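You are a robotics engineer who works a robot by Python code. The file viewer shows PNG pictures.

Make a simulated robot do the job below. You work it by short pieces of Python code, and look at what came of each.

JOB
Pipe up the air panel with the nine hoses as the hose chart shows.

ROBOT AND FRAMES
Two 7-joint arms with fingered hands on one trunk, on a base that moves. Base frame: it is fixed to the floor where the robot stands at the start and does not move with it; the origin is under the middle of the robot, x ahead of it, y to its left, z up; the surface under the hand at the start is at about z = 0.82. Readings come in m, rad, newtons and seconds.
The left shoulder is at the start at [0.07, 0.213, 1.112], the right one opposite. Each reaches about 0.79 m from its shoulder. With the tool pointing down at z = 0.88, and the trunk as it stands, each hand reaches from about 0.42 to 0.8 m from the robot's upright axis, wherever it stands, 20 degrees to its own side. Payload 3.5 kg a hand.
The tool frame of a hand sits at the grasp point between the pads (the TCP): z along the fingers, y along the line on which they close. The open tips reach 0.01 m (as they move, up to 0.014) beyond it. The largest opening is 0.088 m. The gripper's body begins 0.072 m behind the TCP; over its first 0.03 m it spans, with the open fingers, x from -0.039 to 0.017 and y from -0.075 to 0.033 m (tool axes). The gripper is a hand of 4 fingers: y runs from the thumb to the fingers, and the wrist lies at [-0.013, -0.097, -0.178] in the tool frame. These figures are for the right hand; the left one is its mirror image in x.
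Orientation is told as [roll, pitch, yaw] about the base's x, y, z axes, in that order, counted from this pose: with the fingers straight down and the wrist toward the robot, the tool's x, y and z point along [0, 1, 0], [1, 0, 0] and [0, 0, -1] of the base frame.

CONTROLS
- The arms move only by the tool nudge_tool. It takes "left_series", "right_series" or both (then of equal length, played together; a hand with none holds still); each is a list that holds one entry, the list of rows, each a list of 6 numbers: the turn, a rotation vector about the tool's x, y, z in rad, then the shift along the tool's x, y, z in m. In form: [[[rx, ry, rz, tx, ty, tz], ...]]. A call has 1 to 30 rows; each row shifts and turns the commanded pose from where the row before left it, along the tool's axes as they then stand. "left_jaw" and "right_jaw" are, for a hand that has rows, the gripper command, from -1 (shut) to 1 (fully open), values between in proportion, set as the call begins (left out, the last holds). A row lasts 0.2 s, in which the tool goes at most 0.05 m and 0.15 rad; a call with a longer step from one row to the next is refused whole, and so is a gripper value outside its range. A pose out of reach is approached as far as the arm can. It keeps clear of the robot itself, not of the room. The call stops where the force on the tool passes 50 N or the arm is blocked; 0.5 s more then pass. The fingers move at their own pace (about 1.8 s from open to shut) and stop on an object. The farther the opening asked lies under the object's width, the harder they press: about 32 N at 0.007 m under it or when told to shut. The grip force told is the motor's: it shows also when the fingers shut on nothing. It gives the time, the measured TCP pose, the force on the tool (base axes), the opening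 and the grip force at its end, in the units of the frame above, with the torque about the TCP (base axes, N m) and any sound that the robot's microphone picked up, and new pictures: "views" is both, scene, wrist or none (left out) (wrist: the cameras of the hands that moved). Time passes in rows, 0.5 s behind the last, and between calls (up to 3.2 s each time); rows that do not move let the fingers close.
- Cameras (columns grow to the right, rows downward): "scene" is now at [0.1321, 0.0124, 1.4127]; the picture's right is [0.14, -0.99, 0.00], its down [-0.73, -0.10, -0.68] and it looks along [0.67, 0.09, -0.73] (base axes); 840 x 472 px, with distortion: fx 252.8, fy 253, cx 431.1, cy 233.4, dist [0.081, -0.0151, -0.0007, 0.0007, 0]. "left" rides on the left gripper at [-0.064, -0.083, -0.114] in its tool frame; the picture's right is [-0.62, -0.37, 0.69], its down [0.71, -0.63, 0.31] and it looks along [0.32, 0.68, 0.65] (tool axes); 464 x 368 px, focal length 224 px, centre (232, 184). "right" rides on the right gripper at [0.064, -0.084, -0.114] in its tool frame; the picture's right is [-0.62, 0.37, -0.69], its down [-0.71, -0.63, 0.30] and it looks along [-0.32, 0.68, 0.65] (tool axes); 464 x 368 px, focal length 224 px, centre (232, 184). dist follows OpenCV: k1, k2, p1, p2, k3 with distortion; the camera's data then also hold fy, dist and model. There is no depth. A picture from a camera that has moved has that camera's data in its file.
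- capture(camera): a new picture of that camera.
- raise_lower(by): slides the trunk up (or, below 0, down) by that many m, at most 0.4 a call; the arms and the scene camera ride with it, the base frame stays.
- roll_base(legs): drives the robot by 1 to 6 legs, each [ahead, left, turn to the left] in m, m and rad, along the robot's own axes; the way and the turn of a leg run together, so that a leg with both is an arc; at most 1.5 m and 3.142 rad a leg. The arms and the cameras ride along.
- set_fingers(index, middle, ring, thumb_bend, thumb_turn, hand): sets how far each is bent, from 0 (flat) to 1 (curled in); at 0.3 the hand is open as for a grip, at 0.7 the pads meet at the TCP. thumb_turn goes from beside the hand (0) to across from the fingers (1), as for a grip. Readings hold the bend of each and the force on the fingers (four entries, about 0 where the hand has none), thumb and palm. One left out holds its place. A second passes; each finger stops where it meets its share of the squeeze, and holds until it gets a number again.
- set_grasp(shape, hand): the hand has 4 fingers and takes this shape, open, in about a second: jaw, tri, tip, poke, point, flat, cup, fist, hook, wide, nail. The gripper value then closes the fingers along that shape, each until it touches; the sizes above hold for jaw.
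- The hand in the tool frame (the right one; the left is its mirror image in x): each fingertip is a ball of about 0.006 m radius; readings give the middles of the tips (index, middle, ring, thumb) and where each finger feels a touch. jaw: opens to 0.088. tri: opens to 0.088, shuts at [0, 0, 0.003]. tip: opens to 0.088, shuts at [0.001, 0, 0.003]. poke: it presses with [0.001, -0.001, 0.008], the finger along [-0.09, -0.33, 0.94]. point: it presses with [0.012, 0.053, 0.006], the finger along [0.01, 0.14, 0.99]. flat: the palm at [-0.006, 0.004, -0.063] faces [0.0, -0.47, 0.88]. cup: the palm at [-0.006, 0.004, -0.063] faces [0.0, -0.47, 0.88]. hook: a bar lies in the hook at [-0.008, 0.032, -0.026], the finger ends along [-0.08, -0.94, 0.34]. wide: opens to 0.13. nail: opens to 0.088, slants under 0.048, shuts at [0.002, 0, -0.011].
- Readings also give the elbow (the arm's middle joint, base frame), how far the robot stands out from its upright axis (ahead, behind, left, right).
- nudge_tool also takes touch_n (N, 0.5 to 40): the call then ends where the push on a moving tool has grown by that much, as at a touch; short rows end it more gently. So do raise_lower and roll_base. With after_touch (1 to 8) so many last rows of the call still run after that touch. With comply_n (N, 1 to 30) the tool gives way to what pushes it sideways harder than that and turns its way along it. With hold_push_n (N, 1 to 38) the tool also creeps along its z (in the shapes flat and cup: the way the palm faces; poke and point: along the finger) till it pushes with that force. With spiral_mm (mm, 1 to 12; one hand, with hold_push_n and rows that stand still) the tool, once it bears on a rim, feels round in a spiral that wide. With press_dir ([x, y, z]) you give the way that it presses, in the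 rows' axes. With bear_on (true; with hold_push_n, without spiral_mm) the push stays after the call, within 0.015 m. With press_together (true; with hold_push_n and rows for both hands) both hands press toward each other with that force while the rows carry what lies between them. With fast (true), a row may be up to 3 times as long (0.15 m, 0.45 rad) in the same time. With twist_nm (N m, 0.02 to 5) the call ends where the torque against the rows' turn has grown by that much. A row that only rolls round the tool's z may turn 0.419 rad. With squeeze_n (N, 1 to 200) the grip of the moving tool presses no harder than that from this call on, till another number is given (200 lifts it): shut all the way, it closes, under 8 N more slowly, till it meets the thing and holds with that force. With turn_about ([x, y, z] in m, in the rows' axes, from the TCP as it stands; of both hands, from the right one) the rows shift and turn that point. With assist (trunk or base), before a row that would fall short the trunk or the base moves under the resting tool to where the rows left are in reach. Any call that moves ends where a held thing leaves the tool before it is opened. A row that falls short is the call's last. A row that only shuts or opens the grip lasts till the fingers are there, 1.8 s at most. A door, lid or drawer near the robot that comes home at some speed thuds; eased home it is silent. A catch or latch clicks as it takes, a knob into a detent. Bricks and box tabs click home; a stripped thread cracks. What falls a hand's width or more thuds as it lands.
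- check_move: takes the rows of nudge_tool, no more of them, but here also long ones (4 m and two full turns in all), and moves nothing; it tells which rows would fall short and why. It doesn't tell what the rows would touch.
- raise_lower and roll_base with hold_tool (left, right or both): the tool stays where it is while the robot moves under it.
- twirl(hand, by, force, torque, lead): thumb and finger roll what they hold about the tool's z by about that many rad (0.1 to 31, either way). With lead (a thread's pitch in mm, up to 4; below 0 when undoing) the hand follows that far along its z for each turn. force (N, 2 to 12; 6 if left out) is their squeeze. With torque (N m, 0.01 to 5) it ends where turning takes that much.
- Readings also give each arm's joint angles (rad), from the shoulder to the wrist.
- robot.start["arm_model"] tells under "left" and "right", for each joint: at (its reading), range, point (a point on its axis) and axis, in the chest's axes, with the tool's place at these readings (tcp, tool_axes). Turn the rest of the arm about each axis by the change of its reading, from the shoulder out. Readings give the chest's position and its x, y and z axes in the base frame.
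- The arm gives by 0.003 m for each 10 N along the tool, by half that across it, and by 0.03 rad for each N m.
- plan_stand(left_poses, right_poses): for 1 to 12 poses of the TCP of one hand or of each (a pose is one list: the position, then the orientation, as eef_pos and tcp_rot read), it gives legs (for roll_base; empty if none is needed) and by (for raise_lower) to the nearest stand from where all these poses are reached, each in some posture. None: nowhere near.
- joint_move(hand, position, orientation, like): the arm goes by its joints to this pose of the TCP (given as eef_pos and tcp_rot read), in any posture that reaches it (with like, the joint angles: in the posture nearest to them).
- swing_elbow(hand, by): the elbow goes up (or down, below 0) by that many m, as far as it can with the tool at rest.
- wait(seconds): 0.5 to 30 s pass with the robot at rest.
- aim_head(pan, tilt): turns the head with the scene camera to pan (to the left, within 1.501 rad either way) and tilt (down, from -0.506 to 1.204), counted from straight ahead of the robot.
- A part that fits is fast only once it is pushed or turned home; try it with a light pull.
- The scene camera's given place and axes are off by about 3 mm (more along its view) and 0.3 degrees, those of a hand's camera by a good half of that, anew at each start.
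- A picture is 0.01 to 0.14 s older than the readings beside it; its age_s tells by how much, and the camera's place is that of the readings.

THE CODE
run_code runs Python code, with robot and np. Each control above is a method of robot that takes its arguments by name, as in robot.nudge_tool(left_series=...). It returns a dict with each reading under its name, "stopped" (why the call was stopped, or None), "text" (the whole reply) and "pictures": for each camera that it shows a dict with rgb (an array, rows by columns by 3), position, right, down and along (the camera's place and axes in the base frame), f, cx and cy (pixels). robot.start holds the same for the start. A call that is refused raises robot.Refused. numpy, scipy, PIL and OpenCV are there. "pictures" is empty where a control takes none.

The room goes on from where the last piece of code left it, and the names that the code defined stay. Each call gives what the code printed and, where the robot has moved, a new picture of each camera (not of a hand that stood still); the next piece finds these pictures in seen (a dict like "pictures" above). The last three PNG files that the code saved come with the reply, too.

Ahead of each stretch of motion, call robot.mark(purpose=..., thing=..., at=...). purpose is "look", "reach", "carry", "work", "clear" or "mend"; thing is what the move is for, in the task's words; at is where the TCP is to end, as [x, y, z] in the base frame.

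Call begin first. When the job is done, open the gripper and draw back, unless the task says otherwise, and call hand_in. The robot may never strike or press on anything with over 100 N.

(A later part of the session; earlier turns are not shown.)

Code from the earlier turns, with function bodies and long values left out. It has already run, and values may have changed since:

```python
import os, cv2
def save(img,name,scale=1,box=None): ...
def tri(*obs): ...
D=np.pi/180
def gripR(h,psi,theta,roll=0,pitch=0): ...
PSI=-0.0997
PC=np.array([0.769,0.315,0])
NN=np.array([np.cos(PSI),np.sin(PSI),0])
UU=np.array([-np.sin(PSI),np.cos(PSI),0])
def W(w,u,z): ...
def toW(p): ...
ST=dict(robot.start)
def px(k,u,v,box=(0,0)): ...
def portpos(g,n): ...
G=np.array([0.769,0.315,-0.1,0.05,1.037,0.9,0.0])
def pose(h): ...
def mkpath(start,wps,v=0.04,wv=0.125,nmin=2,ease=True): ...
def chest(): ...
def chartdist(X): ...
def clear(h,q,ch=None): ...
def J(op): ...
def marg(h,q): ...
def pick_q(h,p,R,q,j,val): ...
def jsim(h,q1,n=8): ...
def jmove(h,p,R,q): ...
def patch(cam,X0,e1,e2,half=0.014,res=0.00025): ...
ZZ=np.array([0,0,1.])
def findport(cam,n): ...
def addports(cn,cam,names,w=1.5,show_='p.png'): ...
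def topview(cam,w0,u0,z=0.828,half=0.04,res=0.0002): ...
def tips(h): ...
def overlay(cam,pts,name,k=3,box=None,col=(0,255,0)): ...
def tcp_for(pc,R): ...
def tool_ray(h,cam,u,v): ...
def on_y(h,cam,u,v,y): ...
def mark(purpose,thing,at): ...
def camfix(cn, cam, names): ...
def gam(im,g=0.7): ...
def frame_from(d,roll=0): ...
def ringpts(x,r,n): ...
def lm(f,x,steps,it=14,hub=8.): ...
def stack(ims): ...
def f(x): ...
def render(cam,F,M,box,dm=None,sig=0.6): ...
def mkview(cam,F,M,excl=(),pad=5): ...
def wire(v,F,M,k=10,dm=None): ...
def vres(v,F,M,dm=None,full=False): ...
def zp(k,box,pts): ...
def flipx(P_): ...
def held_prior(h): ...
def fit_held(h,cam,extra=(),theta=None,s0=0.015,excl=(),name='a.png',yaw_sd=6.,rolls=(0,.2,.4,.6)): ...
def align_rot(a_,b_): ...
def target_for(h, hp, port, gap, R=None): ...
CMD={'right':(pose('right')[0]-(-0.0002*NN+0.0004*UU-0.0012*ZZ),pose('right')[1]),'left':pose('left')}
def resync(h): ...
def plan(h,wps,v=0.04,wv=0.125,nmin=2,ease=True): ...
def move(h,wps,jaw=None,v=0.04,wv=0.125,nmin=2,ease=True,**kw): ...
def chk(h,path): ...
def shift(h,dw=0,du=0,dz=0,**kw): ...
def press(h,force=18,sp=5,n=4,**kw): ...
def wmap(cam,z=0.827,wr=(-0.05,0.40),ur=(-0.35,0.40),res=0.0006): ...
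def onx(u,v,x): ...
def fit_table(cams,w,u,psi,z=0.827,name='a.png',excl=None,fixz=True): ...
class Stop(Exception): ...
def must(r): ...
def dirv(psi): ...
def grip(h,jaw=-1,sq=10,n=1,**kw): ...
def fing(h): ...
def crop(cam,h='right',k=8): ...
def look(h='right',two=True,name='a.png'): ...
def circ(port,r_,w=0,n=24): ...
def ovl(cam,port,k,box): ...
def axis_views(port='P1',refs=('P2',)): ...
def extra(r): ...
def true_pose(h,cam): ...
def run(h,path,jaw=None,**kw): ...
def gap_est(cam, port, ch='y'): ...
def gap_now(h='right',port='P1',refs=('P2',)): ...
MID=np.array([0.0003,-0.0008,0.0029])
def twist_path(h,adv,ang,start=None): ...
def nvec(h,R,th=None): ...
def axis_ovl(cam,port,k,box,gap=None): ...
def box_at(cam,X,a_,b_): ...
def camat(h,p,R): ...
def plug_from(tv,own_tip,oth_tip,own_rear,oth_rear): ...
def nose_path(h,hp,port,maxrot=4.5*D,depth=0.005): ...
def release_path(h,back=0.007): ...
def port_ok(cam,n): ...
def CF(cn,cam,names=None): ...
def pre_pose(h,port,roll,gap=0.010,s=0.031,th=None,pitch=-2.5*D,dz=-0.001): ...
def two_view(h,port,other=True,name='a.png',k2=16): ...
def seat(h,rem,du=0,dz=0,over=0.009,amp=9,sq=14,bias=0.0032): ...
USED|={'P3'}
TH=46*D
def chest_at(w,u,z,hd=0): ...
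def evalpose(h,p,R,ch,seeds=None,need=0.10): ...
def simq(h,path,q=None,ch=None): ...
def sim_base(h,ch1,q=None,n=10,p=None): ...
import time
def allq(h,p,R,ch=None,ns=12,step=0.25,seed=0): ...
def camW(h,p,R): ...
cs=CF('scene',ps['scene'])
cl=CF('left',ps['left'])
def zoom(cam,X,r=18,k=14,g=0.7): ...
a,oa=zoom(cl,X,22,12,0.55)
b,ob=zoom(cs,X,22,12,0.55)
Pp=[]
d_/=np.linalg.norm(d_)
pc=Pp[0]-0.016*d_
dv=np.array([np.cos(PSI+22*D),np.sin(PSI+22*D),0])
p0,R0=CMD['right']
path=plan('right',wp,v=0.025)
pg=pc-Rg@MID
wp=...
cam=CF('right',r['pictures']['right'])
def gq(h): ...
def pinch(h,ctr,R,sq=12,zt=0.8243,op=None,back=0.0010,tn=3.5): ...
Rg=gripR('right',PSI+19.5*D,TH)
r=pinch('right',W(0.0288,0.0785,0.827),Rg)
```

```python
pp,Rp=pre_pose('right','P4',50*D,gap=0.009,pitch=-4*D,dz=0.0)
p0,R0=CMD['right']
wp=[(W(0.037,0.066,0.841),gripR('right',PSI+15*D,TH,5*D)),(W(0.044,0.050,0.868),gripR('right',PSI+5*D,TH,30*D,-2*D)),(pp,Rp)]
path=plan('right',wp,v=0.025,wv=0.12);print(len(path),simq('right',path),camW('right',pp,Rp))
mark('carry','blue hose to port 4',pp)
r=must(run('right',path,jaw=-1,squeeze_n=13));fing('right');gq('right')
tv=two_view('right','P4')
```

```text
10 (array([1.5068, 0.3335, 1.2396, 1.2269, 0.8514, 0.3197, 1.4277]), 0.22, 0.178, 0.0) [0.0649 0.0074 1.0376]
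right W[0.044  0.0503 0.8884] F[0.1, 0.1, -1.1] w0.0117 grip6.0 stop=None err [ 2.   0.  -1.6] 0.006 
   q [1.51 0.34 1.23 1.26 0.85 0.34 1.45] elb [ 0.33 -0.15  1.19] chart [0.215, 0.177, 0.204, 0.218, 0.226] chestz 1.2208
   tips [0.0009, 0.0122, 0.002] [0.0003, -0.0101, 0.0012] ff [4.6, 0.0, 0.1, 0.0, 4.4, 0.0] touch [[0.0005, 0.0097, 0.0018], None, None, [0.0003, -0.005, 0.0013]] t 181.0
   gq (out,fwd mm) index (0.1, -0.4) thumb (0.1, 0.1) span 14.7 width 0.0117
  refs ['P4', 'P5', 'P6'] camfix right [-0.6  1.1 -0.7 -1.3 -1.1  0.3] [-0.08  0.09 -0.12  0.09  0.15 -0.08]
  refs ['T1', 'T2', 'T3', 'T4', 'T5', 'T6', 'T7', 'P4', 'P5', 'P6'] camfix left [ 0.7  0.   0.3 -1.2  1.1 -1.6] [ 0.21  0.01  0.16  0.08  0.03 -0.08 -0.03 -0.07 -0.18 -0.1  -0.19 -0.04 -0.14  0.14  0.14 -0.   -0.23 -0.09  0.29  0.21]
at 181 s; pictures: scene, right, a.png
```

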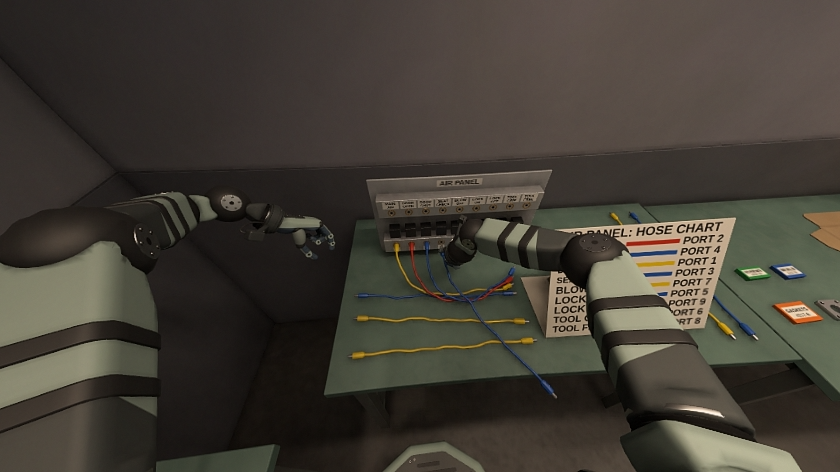

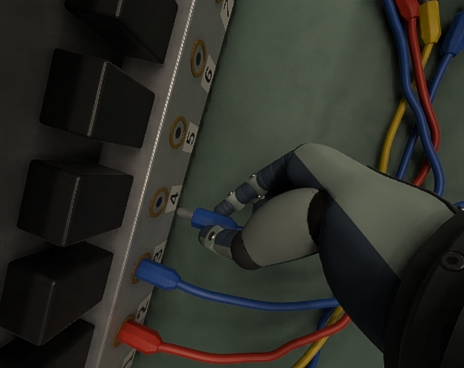

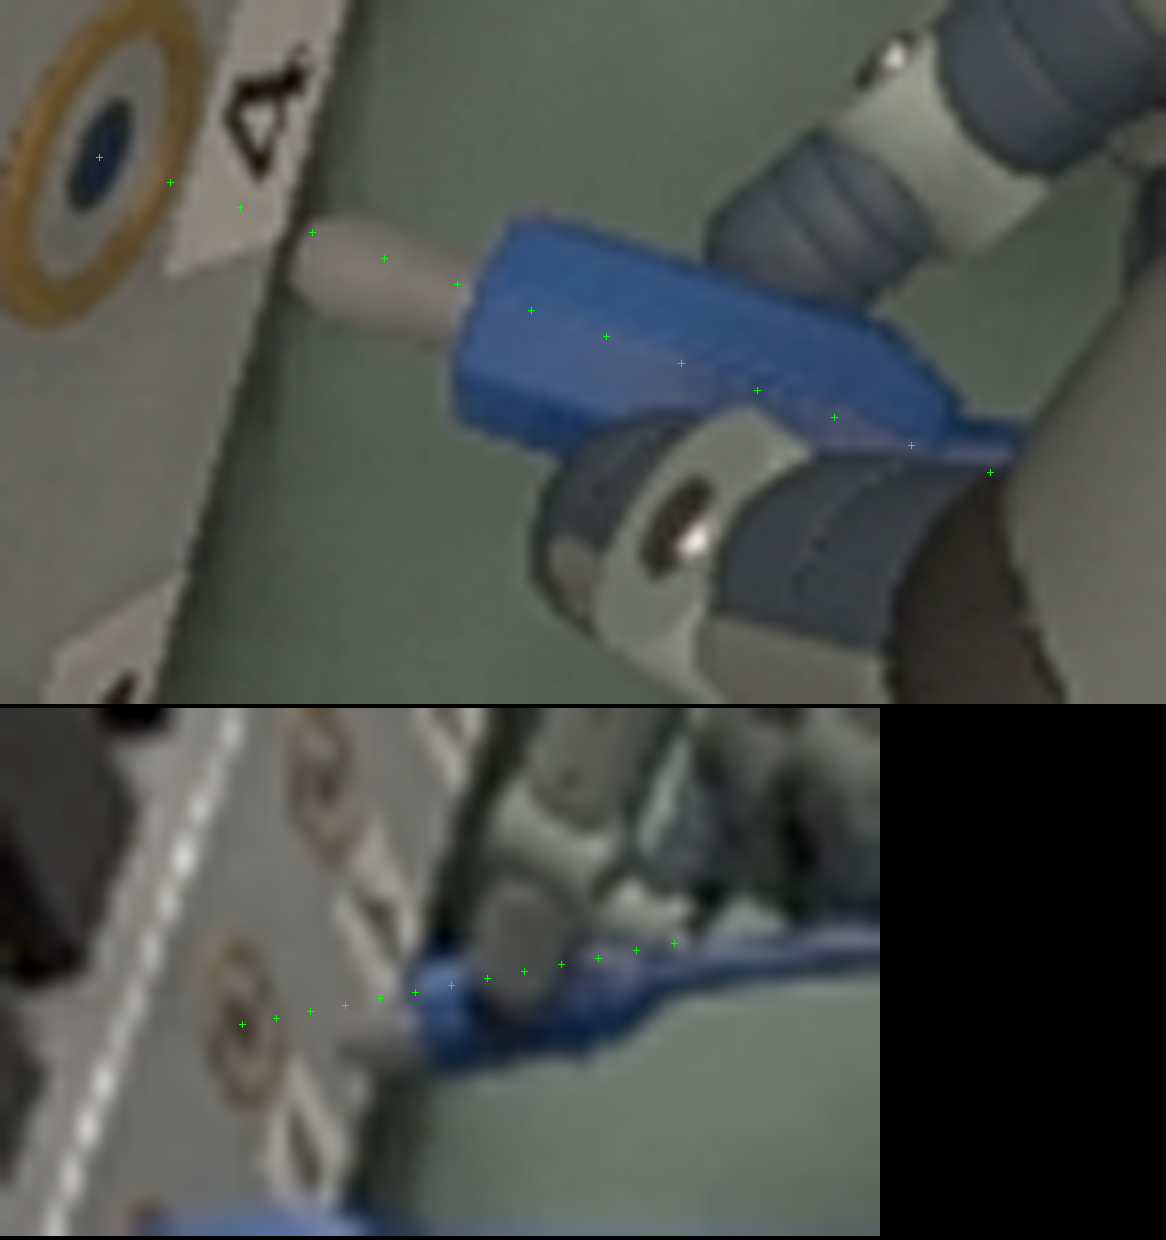

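```python
hp=plug_from(tv,(293,255),(338,1032),(945,448),(660,970))
path=nose_path('right',hp,'P4',maxrot=1*D,depth=0.0045)
for p,R in path: print(toW(p),camW('right',p,R))
```

```text
[0.0135 0.0524 0.8863] [0.0002, 0.0002]
[0.057  0.0503 0.8851] [0.0003, 0.0003]
dir [-0.9986  0.0465  0.0265] tip tool [0.021  0.0005 0.0221] d tool [ 0.7306 -0.0997  0.6755] mid W [0.0424 0.0516 0.888 ]
[0.0381 0.0498 0.8906] [0.0609 0.0075 1.0384]
[0.0337 0.0493 0.8917] [0.0562 0.0076 1.0397]
[0.0317 0.0493 0.8917] [0.0542 0.0076 1.0397]
[0.0297 0.0493 0.8917] [0.0522 0.0076 1.0397]
[0.0277 0.0493 0.8917] [0.0502 0.0076 1.0397]
[0.0257 0.0493 0.8917] [0.0482 0.0076 1.0397]
at 181 s; pictures: none, as the robot has not moved
```

```python
mark('work','blue hose into port 4',path[-1][0]+0.011*NN)
r=run('right',path,touch_n=4);fing('right');gq('right')
tv=two_view('right','P4')
```

```text
right W[0.0282 0.0485 0.8922] F[-2.7, -0.2, -0.3] w0.0124 grip6.1 stop=None err [ 2.6 -0.8  0.5] 0.004 
   q [1.51 0.28 1.24 1.12 0.88 0.28 1.45] elb [ 0.33 -0.13  1.2 ] chart [0.217, 0.182, 0.211, 0.223, 0.232] chestz 1.2208
   tips [0.0009, 0.0122, 0.002] [-0.0011, -0.0086, 0.0026] ff [5.5, 0.1, 0.0, 0.0, 5.4, 0.1] touch [[-0.0009, 0.0092, 0.0028], None, None, [-0.0015, -0.0045, 0.0021]] t 182.6
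   gq (out,fwd mm) index (1.8, -0.7) thumb (-0.1, -0.6) span 13.7 width 0.0124
  refs ['P5', 'P6'] camfix right [-1.3  1.3 -0.2 -1.4 -1.6 -0.5] [-0.13  0.17  0.01 -0.05]
  refs ['T1', 'T2', 'T3', 'T4', 'T5', 'T6', 'P5', 'P6', 'P7', 'P8'] camfix left [ 0.5  0.3  0.1 -1.2  0.8 -0.5] [ 0.32  0.01  0.23  0.08  0.   -0.04 -0.08 -0.03 -0.3  -0.12 -0.28 -0.19 -0.7   0.08  0.12  0.11  0.6   0.22  0.13  0.04]
at 183 s; pictures: scene, right, a.png
```

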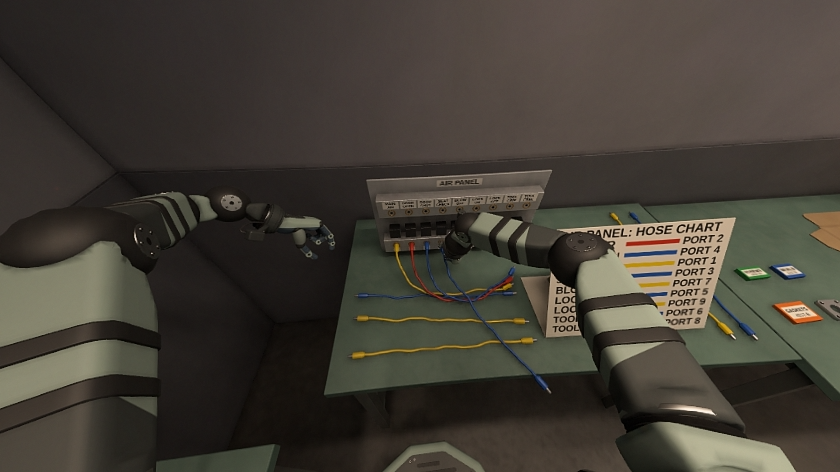

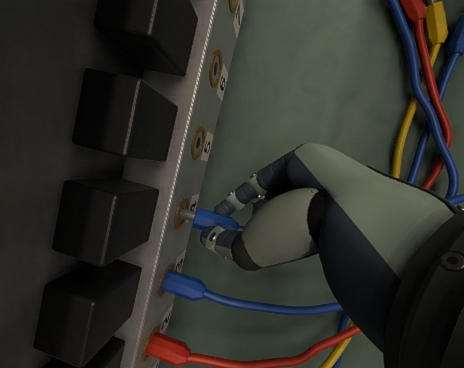

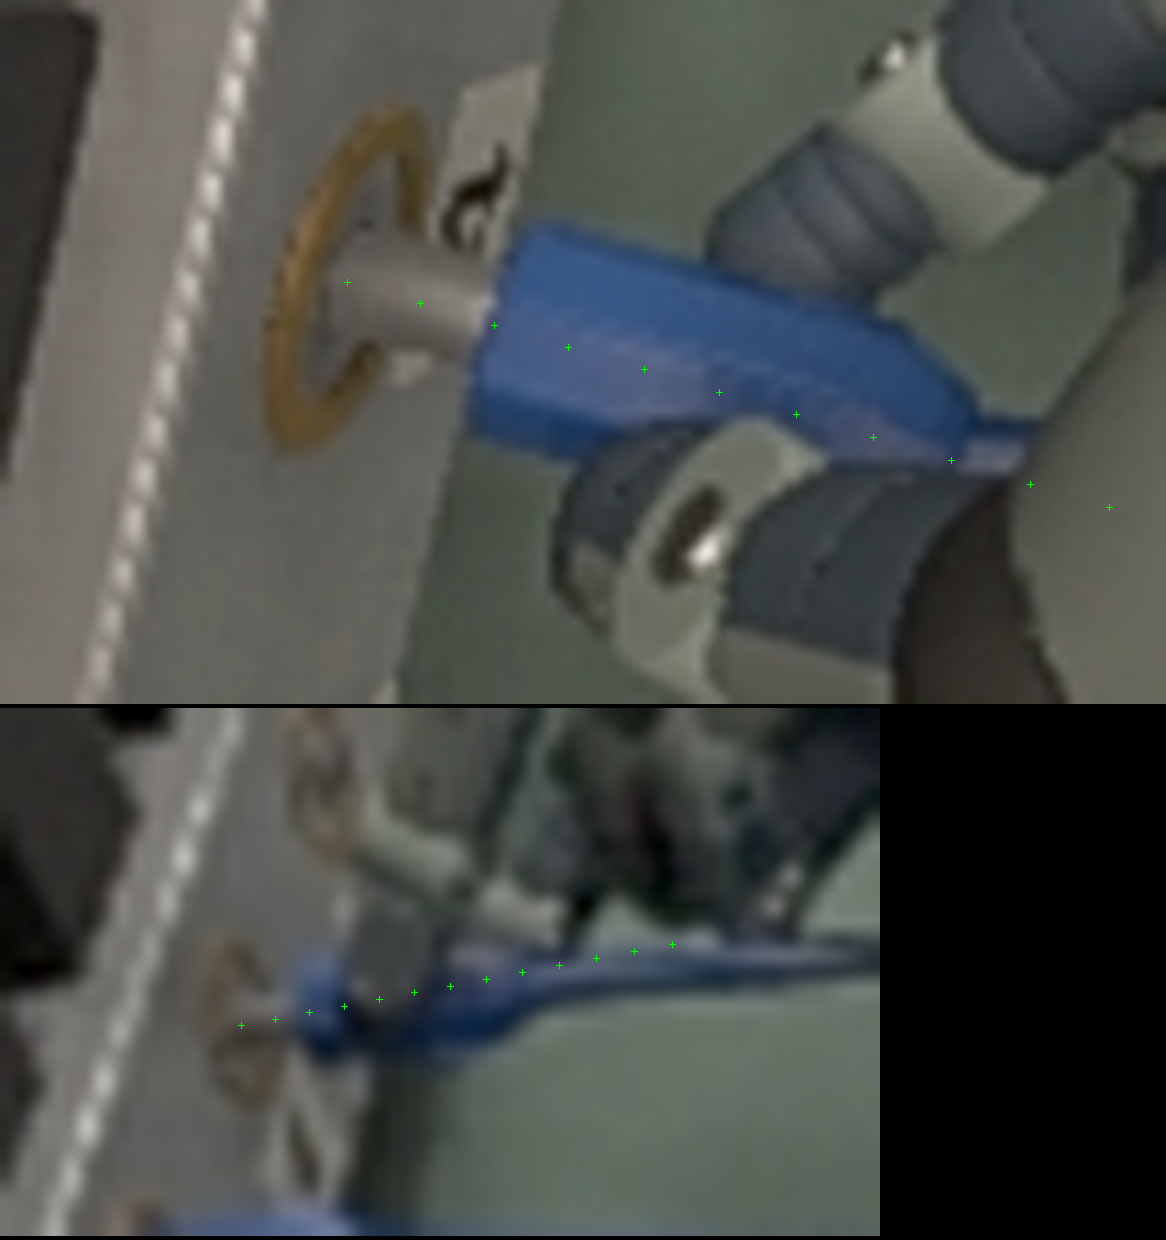

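```python
r=seat('right',0.009,0.0,0.0003,bias=0.0025);gq('right')
tv=two_view('right','P4')
```

```text
right W[0.0149 0.0473 0.8929] F[-14.6, -1.3, 3.5] w0.0110 grip14.0 stop=None err [ 7.3 -3.6 -0.9] 0.010 
   q [1.5  0.26 1.24 1.02 0.83 0.19 1.4 ] elb [ 0.33 -0.13  1.19] chart [0.22, 0.177, 0.2, 0.214, 0.23] chestz 1.2211
   tips [0.0001, 0.0129, 0.0031] [-0.0054, -0.0071, -0.0002] ff [13.6, 0.0, 0.0, 0.1, 14.2, 0.0] touch [[-0.0008, 0.01, 0.0032], None, None, [-0.0048, -0.0024, 0.0]] t 184.5
   extra: []
F w,u,z [14.3785 -2.8475  3.5   ]
camera w 0.0375
   gq (out,fwd mm) index (0.7, -0.6) thumb (-0.3, 0.6) span 13.4 width 0.011
  refs ['P5', 'P6'] camfix right [-0.8 -0.2  0.4 -0.1 -1.   0.2] [-0.11 -0.15  0.04  0.12]
  refs ['T1', 'T2', 'T3', 'T4', 'T5', 'T6'] camfix left [ 0.8  0.1  0.2  0.1  1.6 -0.6] [ 0.16  0.13  0.14  0.04  0.02 -0.06 -0.03 -0.11 -0.1  -0.13 -0.09  0.13]
at 184 s; pictures: scene, right, a.png
```

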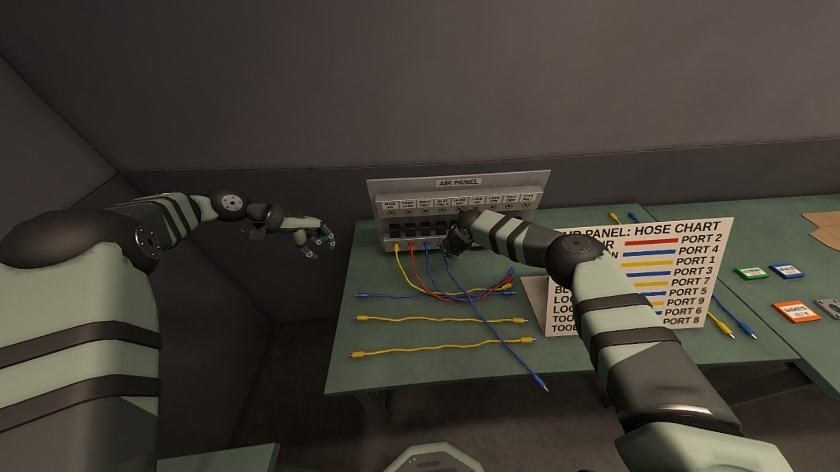

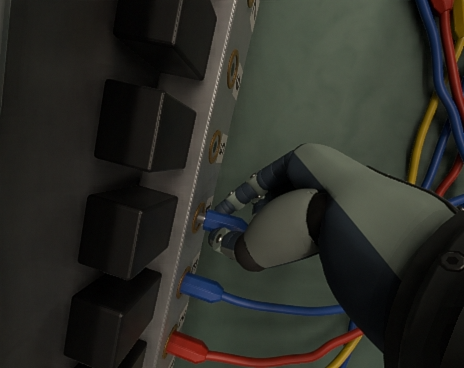

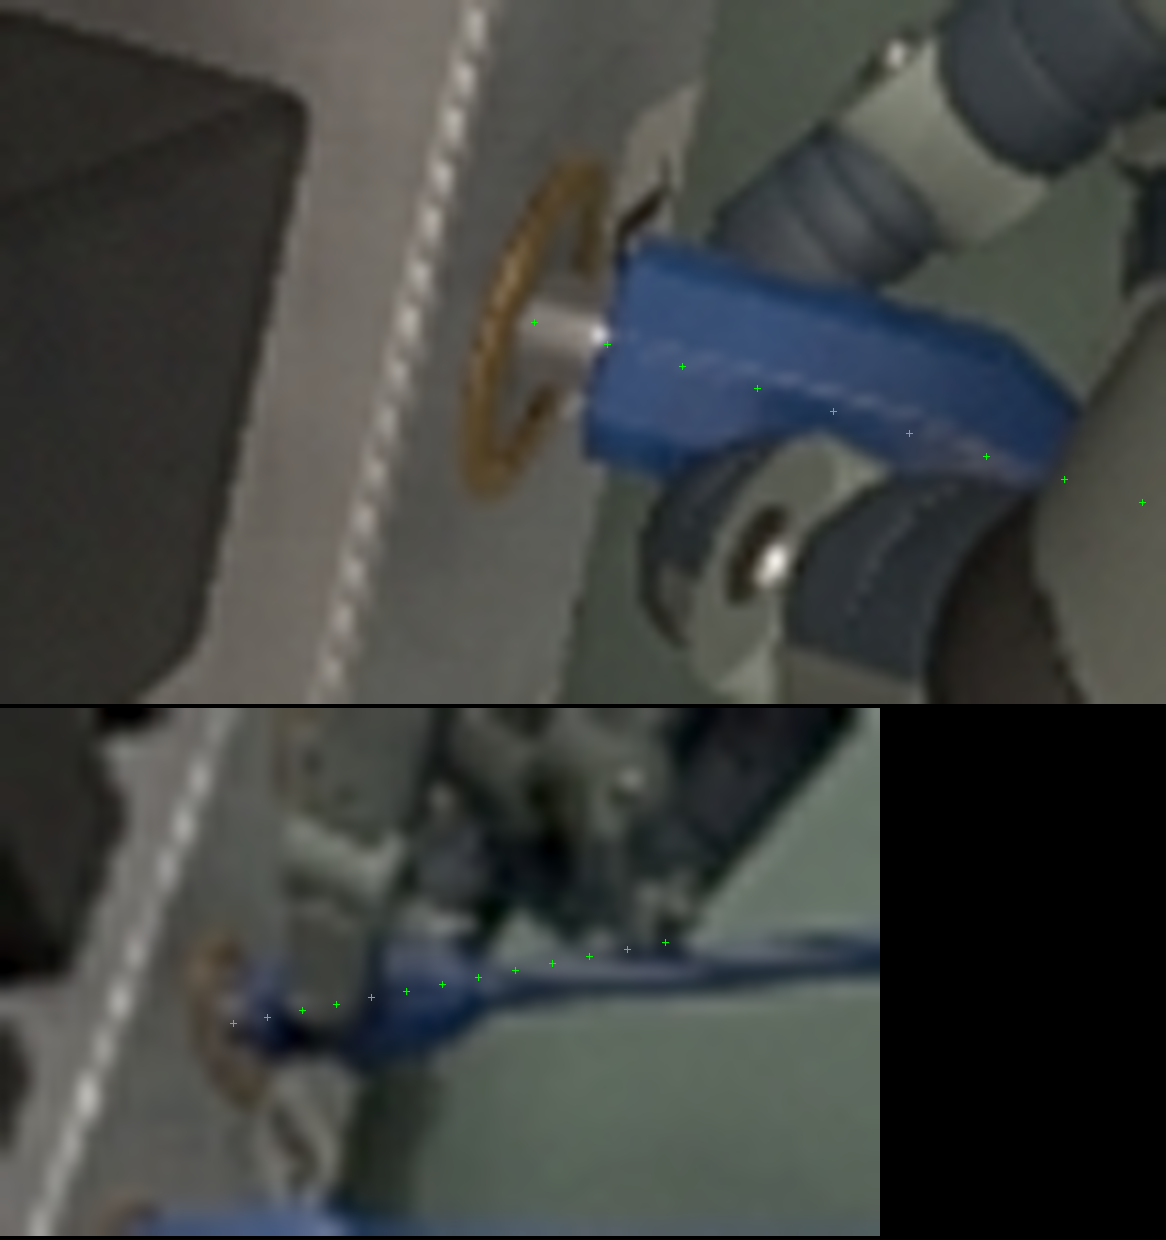

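```python
def lean(h,du,dz,adv=0.001,amp=8,pat=(.3,-.5,-1,-.3,.5,0),sq=14,base=0):
    sg=1 if h=='right' else -1;n=len(pat)
    path=twist_path(h,[adv*min(1,(i+1)/3) for i in range(n)],[sg*(amp*x+base*min(1,(i+1)/3)) for i,x in enumerate(pat)])
    path=[(p+(du*UU+dz*ZZ)*min(1,(i+1)/3),R) for i,(p,R) in enumerate(path)]
    r=run(h,path,jaw=-1,squeeze_n=sq);fing(h);extra(r);print('F w,u,z',toW(PC+np.array(ST[h+'_contact_force'])));gq(h);return r
r=lean('right',0.003,0.0025,adv=0.0015)
tv=two_view('right','P4')
```

```text
right W[0.0137 0.0498 0.8948] F[-13.3, -3.3, 0.4] w0.0112 grip14.0 stop=None err [ 7.5 -4.  -1.5] 0.013 
   q [1.5  0.26 1.23 1.02 0.83 0.18 1.41] elb [ 0.33 -0.12  1.19] chart [0.22, 0.18, 0.204, 0.216, 0.233] chestz 1.2221
   tips [0.0004, 0.0142, 0.0042] [-0.0052, -0.0052, -0.0003] ff [14.9, 0.0, 0.1, 0.1, 12.3, 0.1] touch [[0.0003, 0.0111, 0.003], None, None, [-0.0056, -0.0019, 0.0004]] t 186.2
   extra: []
F w,u,z [12.8729 -4.6977  0.4   ]
   gq (out,fwd mm) index (-0.8, -0.9) thumb (0.8, 0.2) span 14.5 width 0.0112
  refs ['P5', 'P6'] camfix right [-0.9 -0.4 -0.2  0.5 -1.1  0.1] [-0.13 -0.04  0.05  0.  ]
  refs ['T1', 'T2', 'T3', 'T4', 'T5'] camfix left [ 0.8  0.1  0.2 -0.2  1.9  0.1] [ 0.17  0.12  0.07 -0.06  0.   -0.08 -0.05  0.   -0.07  0.03]
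at 186 s; pictures: scene, a.png
```

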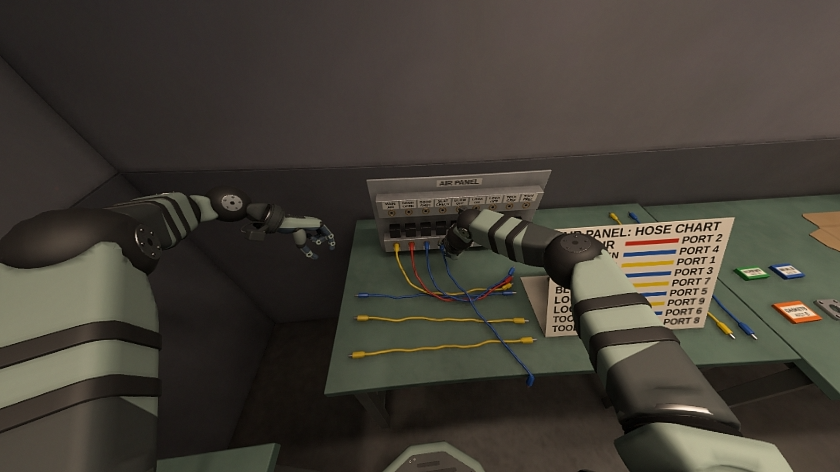

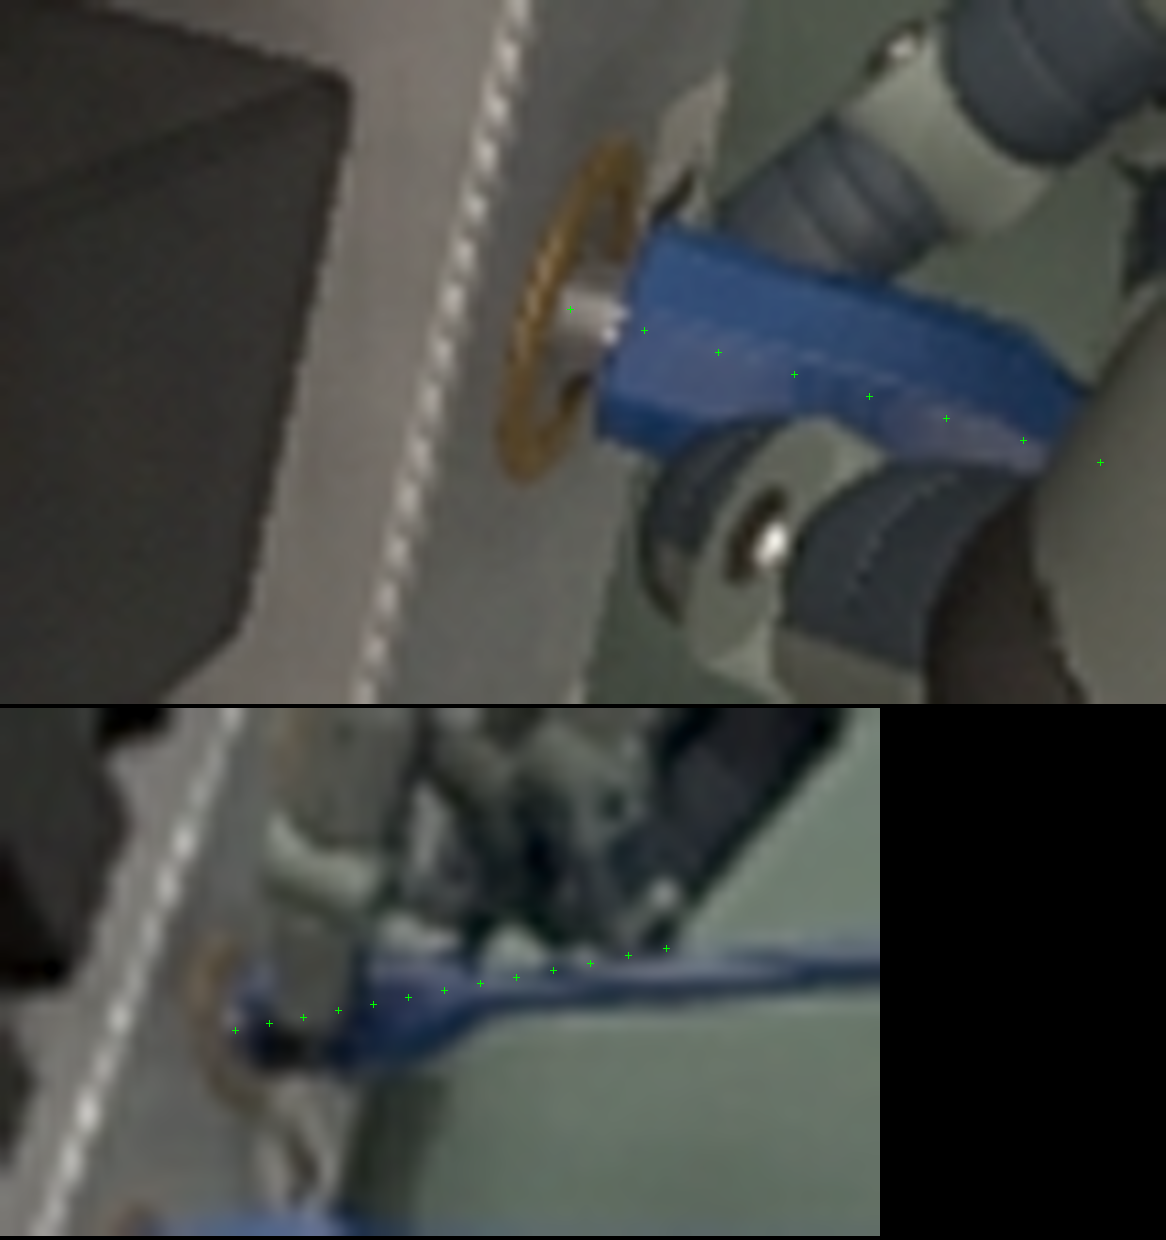

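```python
r=lean('right',-0.0007,0.0,adv=0.004,pat=(-.5,-1,-.3,.5,-.2,-.6),sq=15)
tv=two_view('right','P4')
```

```text
right W[0.008  0.05   0.8955] F[-12.8, -3.0, -1.0] w0.0120 grip14.7 stop=None err [ 5.8 -3.2 -1. ] 0.010 
   q [1.52 0.18 1.2  0.94 0.88 0.18 1.4 ] elb [ 0.33 -0.1   1.2 ] chart [0.227, 0.194, 0.221, 0.23, 0.245] chestz 1.2221
   >> heard: snap
   tips [0.0022, 0.0142, 0.0027] [-0.005, -0.0059, 0.0012] ff [16.5, 0.1, 0.0, 0.1, 12.4, 0.0] touch [[0.0014, 0.0112, 0.0028], None, None, [-0.0036, -0.0027, 0.001]] t 187.6
   extra: ['heard: snap']
F w,u,z [12.4077 -4.3461 -1.    ]
   gq (out,fwd mm) index (0.6, -0.5) thumb (-1.1, 0.9) span 14.9 width 0.012
  refs ['P5'] camfix right [-1.   1.2  0.2 -1.6 -1.2 -0.3] [-0.09  0.11]
  refs ['T1', 'T2', 'T3', 'T4', 'T5'] camfix left [ 0.8  0.   0.3 -0.6  1.8  0.1] [ 0.2   0.08  0.06 -0.13  0.01 -0.02 -0.04  0.01 -0.11  0.07]
at 188 s; pictures: scene, right, a.png
```

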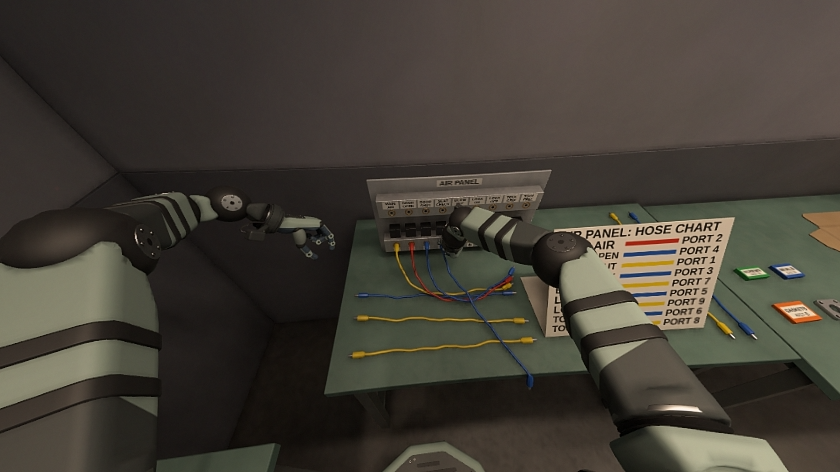

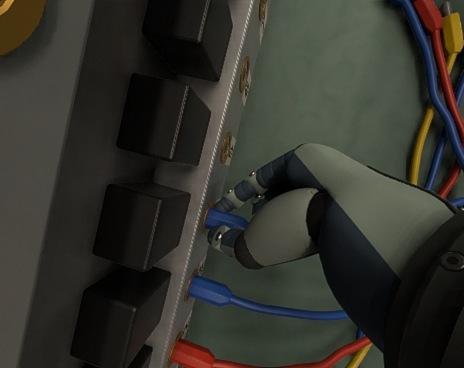

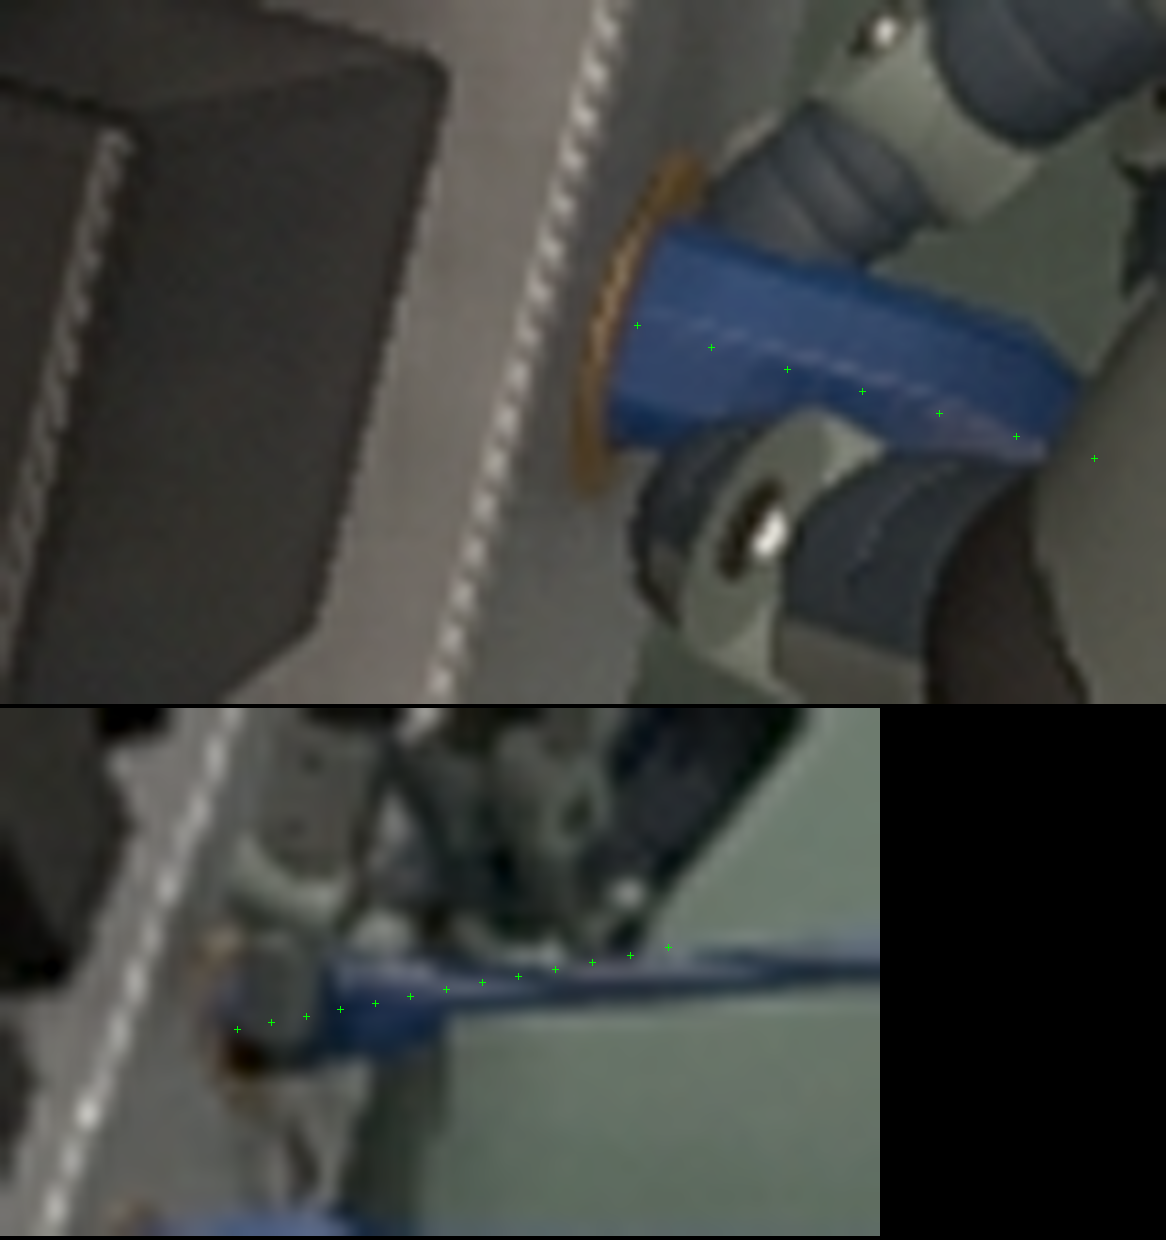

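```python
USED.add('P4')
path=release_path('right');p1=W(0.12,-0.03,1.0);R1=gripR('right',PSI+35*D,TH,25*D)
path=path+mkpath(path[-1],[(p1,R1)])
print(simq('right',path))
mark('clear','blue hose in port 4',p1)
r=must(run('right',path,jaw=J(0.03),views='wrist'));resync('right')
cr=CF('right',r['pictures']['right']);cs=CF('scene',robot.capture(camera='scene')['pictures']['scene'])
save(wmap(cs,wr=(-0.03,0.48),ur=(-0.3,0.38),res=0.0006),'a.png')
```

```text
(array([1.9026, 0.7788, 1.0591, 1.9004, 0.8444, 0.432 , 0.8391]), 0.54, 0.166, 0.0)
right W[ 0.1212 -0.0302  1.0007] F[0.2, -0.4, -0.5] w0.0321 grip0.1 stop=None err [ 1.2 -0.2  0.7] 0.006 
   q [1.87 0.8  1.09 1.92 0.86 0.46 0.83] elb [ 0.4  -0.27  1.28] chart [0.313, 0.202, 0.169, 0.145, 0.179] chestz 1.2256
  refs ['T4', 'T5', 'T6', 'T7', 'T8', 'P5', 'P6', 'P7', 'P8', 'P9'] camfix right [-1.2  0.1 -0.4 -0.6 -1.1 -0.8] [-0.01 -0.01 -0.01  0.03 -0.11 -0.04 -0.07 -0.1  -0.04  0.09  0.07 -0.05  0.1   0.03  0.    0.    0.04  0.06 -0.01  0.05]
  refs ['T1', 'T2', 'T3', 'T4', 'T5', 'T6', 'T8', 'T9', 'P5', 'P6'] camfix scene [ 0.1  0.1  0.2 -0.4  0.2 -0.2] [ 0.04  0.06  0.   -0.    0.04 -0.08  0.06  0.02 -0.01  0.03 -0.07  0.01 -0.02 -0.03 -0.11  0.05  0.09 -0.05  0.01  0.02]
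at 191 s; pictures: scene, right, a.png
```

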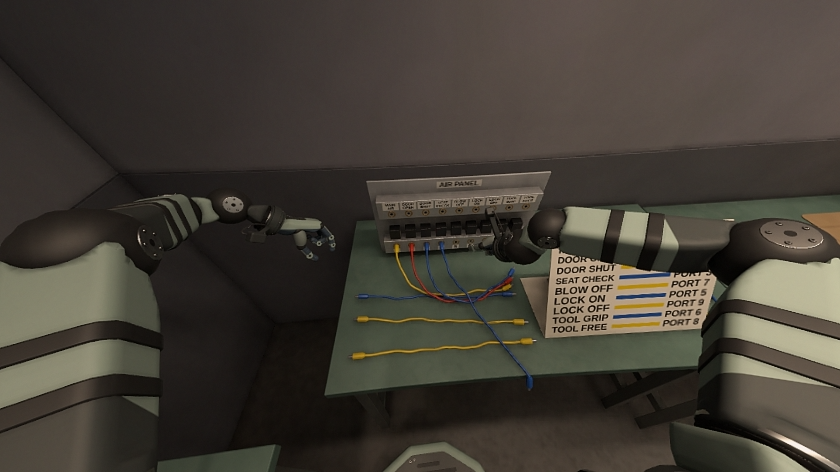

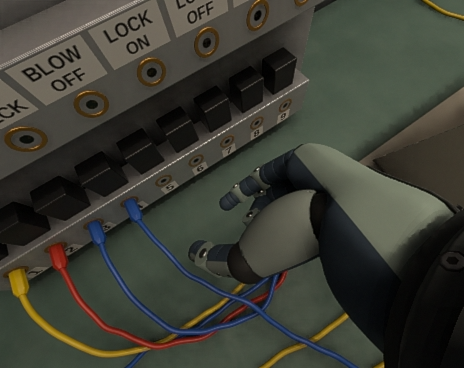

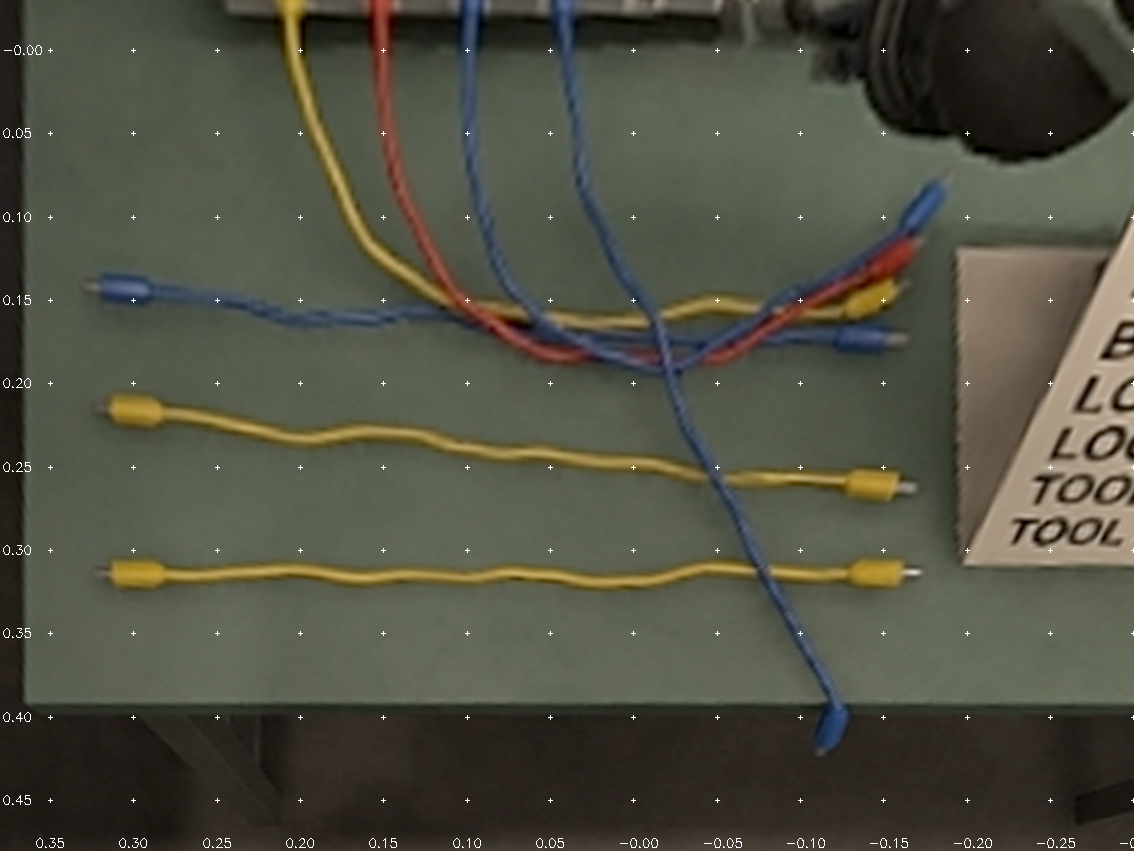

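```python
def best_q(h,p,R,ch,ns=8):
    qs=allq(h,p,R,ch,ns=ns)
    if not qs: return None
    sc=[min(marg(h,q),.4)+3*min(min(clear(h,q,ch)[:3])-.1,0) for q in qs];i=int(np.argmax(sc))
    return np.round(qs[i],2),round(float(marg(h,qs[i])),2),round(float(min(clear(h,qs[i],ch)[:3])),3)
ph=W(0.362,-0.107,0.826)
for st in [(0.69,0.133),(0.70,0.03),(0.70,-0.04),(0.72,-0.04)]:
    ch=chest_at(*st,1.225);print(st)
    for ps_,th in ((-140,46),(-140,65),(-125,46),(-125,65)): print('  L',ps_,th,best_q('left',ph,gripR('left',PSI+ps_*D,th*D),ch))
    for ps_,th in ((35,46),(45,65)): print('  R',ps_,th,best_q('right',ph,gripR('right',PSI+ps_*D,th*D),ch))
    print('  L plug',best_q('left',W(.35,-.05,.828),gripR('left',PSI-100*D,TH),ch))
```

```text
(0.69, 0.133)
  L -140 46 (array([ 0.95, -0.  ,  1.49,  1.27,  0.43,  0.04, -1.23]), 0.4, 0.261)
  L -140 65 (array([ 0.86, -0.06,  1.67,  1.37,  0.65,  0.5 , -1.45]), 0.34, 0.253)
  L -125 46 (array([ 1.04,  0.02,  1.24,  1.46,  0.13,  0.32, -0.93]), 0.43, 0.278)
  L -125 65 (array([ 0.75, -0.04,  1.69,  1.49,  0.51,  0.78, -1.38]), 0.36, 0.266)
  R 35 46 (array([-0.44,  0.85,  2.27,  2.25, -1.14,  0.64, -1.81]), 0.26, 0.269)
  R 45 65 (array([-0.21,  0.89,  2.13,  2.34, -1.27,  1.02, -2.22]), 0.18, 0.259)
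  L plug (array([ 1.23,  0.03,  0.87,  1.74, -0.23,  0.86, -0.55]), 0.43, 0.337)
(0.7, 0.03)
  L -140 46 (array([ 1.46,  0.05,  0.62,  1.55, -0.34, -0.03, -0.69]), 0.45, 0.261)
  L -140 65 (array([ 1.54,  0.01,  0.76,  1.72,  0.  ,  0.29, -0.81]), 0.42, 0.253)
  L -125 46 (array([ 1.48,  0.02,  0.55,  1.7 , -0.43,  0.33, -0.58]), 0.43, 0.278)
  L -125 65 (array([ 1.43,  0.08,  0.89,  1.81,  0.14,  0.59, -0.7 ]), 0.48, 0.266)
  R 35 46 (array([-0.46,  0.3 ,  2.32,  2.19, -1.16,  0.53, -2.31]), 0.24, 0.269)
  R 45 65 (array([ 1.4 ,  0.26,  0.27,  2.27, -1.11,  1.73, -0.62]), 0.24, 0.205)
  L plug (array([ 1.5 ,  0.01,  0.35,  1.93, -0.7 ,  0.84, -0.48]), 0.41, 0.337)
(0.7, -0.04)
  L -140 46 (array([ 1.57,  0.06,  0.33,  1.65, -0.63, -0.03, -0.67]), 0.47, 0.261)
  L -140 65 (array([ 1.68,  0.05,  0.47,  1.86, -0.29,  0.3 , -0.82]), 0.45, 0.253)
  L -125 46 (array([ 1.57,  0.04,  0.26,  1.8 , -0.72,  0.31, -0.6 ]), 0.44, 0.278)
  L -125 65 (array([ 1.62,  0.11,  0.57,  1.96, -0.18,  0.58, -0.7 ]), 0.52, 0.266)
  R 35 46 (array([-0.48,  0.01,  2.3 ,  2.08, -1.14,  0.39, -2.48]), 0.27, 0.269)
  R 45 65 (array([ 0.86,  0.54,  1.24,  2.19,  0.  ,  1.82, -0.42]), 0.19, 0.224)
  L plug (array([ 1.52,  0.08,  0.11,  1.99, -1.02,  0.75, -0.65]), 0.44, 0.337)
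(0.72, -0.04)
  L -140 46 (array([ 1.56,  0.07,  0.33,  1.58, -0.62, -0.09, -0.63]), 0.47, 0.261)
  L -140 65 (array([ 1.68,  0.05,  0.47,  1.8 , -0.28,  0.23, -0.8 ]), 0.45, 0.253)
  L -125 46 (array([ 1.58,  0.05,  0.27,  1.73, -0.7 ,  0.26, -0.56]), 0.45, 0.278)
  L -125 65 (array([ 1.63,  0.12,  0.57,  1.91, -0.17,  0.51, -0.68]), 0.52, 0.266)
  R 35 46 (array([-0.42,  0.  ,  2.31,  2.05, -1.15,  0.44, -2.48]), 0.25, 0.269)
  R 45 65 (array([ 0.88,  0.55,  1.25,  2.15, -0.09,  1.77, -0.52]), 0.23, 0.236)
  L plug (array([ 1.56,  0.09,  0.13,  1.94, -0.94,  0.71, -0.55]), 0.49, 0.337)
at 191 s; pictures: none, as the robot has not moved
```

```python
def gL(ps,roll=0,pitch=0,th=None): return gripR('left',PSI+ps*D,TH if th is None else th*D,roll*D,pitch*D)
def gR(ps,roll=0,pitch=0,th=None): return gripR('right',PSI+ps*D,TH if th is None else th*D,roll*D,pitch*D)
def top_pre(h,port,roll,pitch=-4): 
    R=gripR(h,PSI,TH,roll*D,pitch*D);return portpos(G,port)-0.042*NN-R@(MID*[1 if h=='right' else -1,1,1]),R
def seqL(roll):
    S=[]
    S.append(('A',[(W(.30,0.0,.93),gL(-120)),(W(.362,-.107,.85),gL(-135)),(W(.362,-.107,.828),gL(-135))]))
    S.append(('B',[(W(.345,-.04,.84),gL(-105)),(W(.35,-.05,.828),gL(-100))]))
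    for port,nx in (('T2',(.095,-.172,-72)),('T4',(.125,-.155,-72)),('T1',(.148,-.143,-75)),('T3',None)):
        p,R=top_pre('left',port,roll);u=toW(p)[1]
        S.append((port,[(W(.26,-.04,.93),gL(-70,roll*.3)),(W(.16,u-.03,1.02),gL(-25,roll*.8)),(p,R),(p+.03*NN,R)]))
        if nx: S.append(('pick',[(W(.08,u+.01,1.08),gL(-5,roll)),(W(.15,-.06,1.0),gL(-55,roll*.3)),(W(nx[0],nx[1],.86),gL(nx[2])),(W(nx[0],nx[1],.828),gL(nx[2]))]))
    return S
def simseq(h,S,ch,q,start,show=False):
    out=[]
    for n,wps in S:
        path=mkpath(start,wps,v=0.05,wv=0.16);q,m,c,e=simq(h,path,q,ch);start=path[-1];out.append((n,m,c,e))
        if show: print(n,np.round(q,2),m,c,e)
    return out
o0,Rc0=chest();t0=time.time()
for st in [(0.62,-0.04,1.2),(0.62,-0.10,1.2),(0.58,-0.04,1.22),(0.64,-0.06,1.15),(0.62,0.0,1.15),(0.60,-0.08,1.16)]:
    ch=(W(*st),Rc0);dl=ch[0]-o0
    for roll in (-25,-45):
        out=simseq('left',seqL(roll),ch,np.array(ST['left_joint angles']),(pose('left')[0]+dl,pose('left')[1]))
        print(st,roll,' '.join('%s:%.2f/%.2f%s'%(n,m,c,'!' if e>.002 else '') for n,m,c,e in out))
print(time.time()-t0)
```

```text
(0.62, -0.04, 1.2) -25 A:0.11/0.27 B:0.02/0.29 T2:0.02/0.31! pick:0.02/0.12! T4:0.02/0.14! pick:0.02/0.14! T1:0.02/0.15! pick:0.02/0.16! T3:0.02/0.18!
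(0.62, -0.04, 1.2) -45 A:0.11/0.27 B:0.02/0.29 T2:0.02/0.31! pick:0.02/0.12 T4:0.02/0.14! pick:0.02/0.14 T1:0.02/0.15! pick:0.02/0.16 T3:0.02/0.18!
(0.62, -0.1, 1.2) -25 A:0.20/0.27 B:0.02/0.29 T2:0.02/0.30! pick:0.02/0.12 T4:0.02/0.14! pick:0.02/0.14 T1:0.02/0.15! pick:0.02/0.16 T3:0.02/0.18!
(0.62, -0.1, 1.2) -45 A:0.20/0.27 B:0.02/0.29 T2:0.02/0.31! pick:0.02/0.12 T4:0.02/0.14! pick:0.02/0.14 T1:0.02/0.15! pick:0.02/0.16 T3:0.02/0.18!
(0.58, -0.04, 1.22) -25 A:0.12/0.27 B:0.02/0.29 T2:0.02/0.21! pick:0.02/0.12! T4:0.02/0.14! pick:0.02/0.14! T1:0.02/0.15! pick:0.02/0.16! T3:0.02/0.18!
(0.58, -0.04, 1.22) -45 A:0.12/0.27 B:0.02/0.29 T2:0.02/0.31! pick:0.02/0.12! T4:0.02/0.14! pick:0.02/0.14! T1:0.02/0.15! pick:0.02/0.16! T3:0.02/0.18!
(0.64, -0.06, 1.15) -25 A:0.13/0.27 B:0.02/0.29 T2:0.02/0.31! pick:0.02/0.12 T4:0.02/0.14! pick:0.02/0.14 T1:0.02/0.15! pick:0.02/0.16 T3:0.02/0.18!
(0.64, -0.06, 1.15) -45 A:0.13/0.27 B:0.02/0.29 T2:0.02/0.31! pick:0.02/0.12 T4:0.02/0.14! pick:0.02/0.14 T1:0.02/0.15! pick:0.02/0.16 T3:0.02/0.18!
(0.62, 0.0, 1.15) -25 A:0.02/0.27 B:0.02/0.29 T2:0.02/0.31! pick:0.02/0.12! T4:0.02/0.14! pick:0.02/0.14! T1:0.02/0.15! pick:0.02/0.16! T3:0.02/0.18!
(0.62, 0.0, 1.15) -45 A:0.02/0.27 B:0.02/0.29 T2:0.02/0.31 pick:0.02/0.12 T4:0.03/0.14 pick:0.02/0.14 T1:0.02/0.15! pick:0.06/0.16 T3:0.02/0.18!
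(0.6, -0.08, 1.16) -25 A:0.02/0.27 B:0.02/0.29 T2:0.02/0.29! pick:0.02/0.12! T4:0.02/0.14! pick:0.02/0.14! T1:0.02/0.15! pick:0.02/0.16! T3:0.02/0.18!
(0.6, -0.08, 1.16) -45 A:0.02/0.27 B:0.02/0.29 T2:0.02/0.29! pick:0.02/0.12 T4:0.02/0.14! pick:0.02/0.14 T1:0.02/0.15! pick:0.06/0.16 T3:0.02/0.18!
6.890816926956177
at 191 s; pictures: none, as the robot has not moved
```

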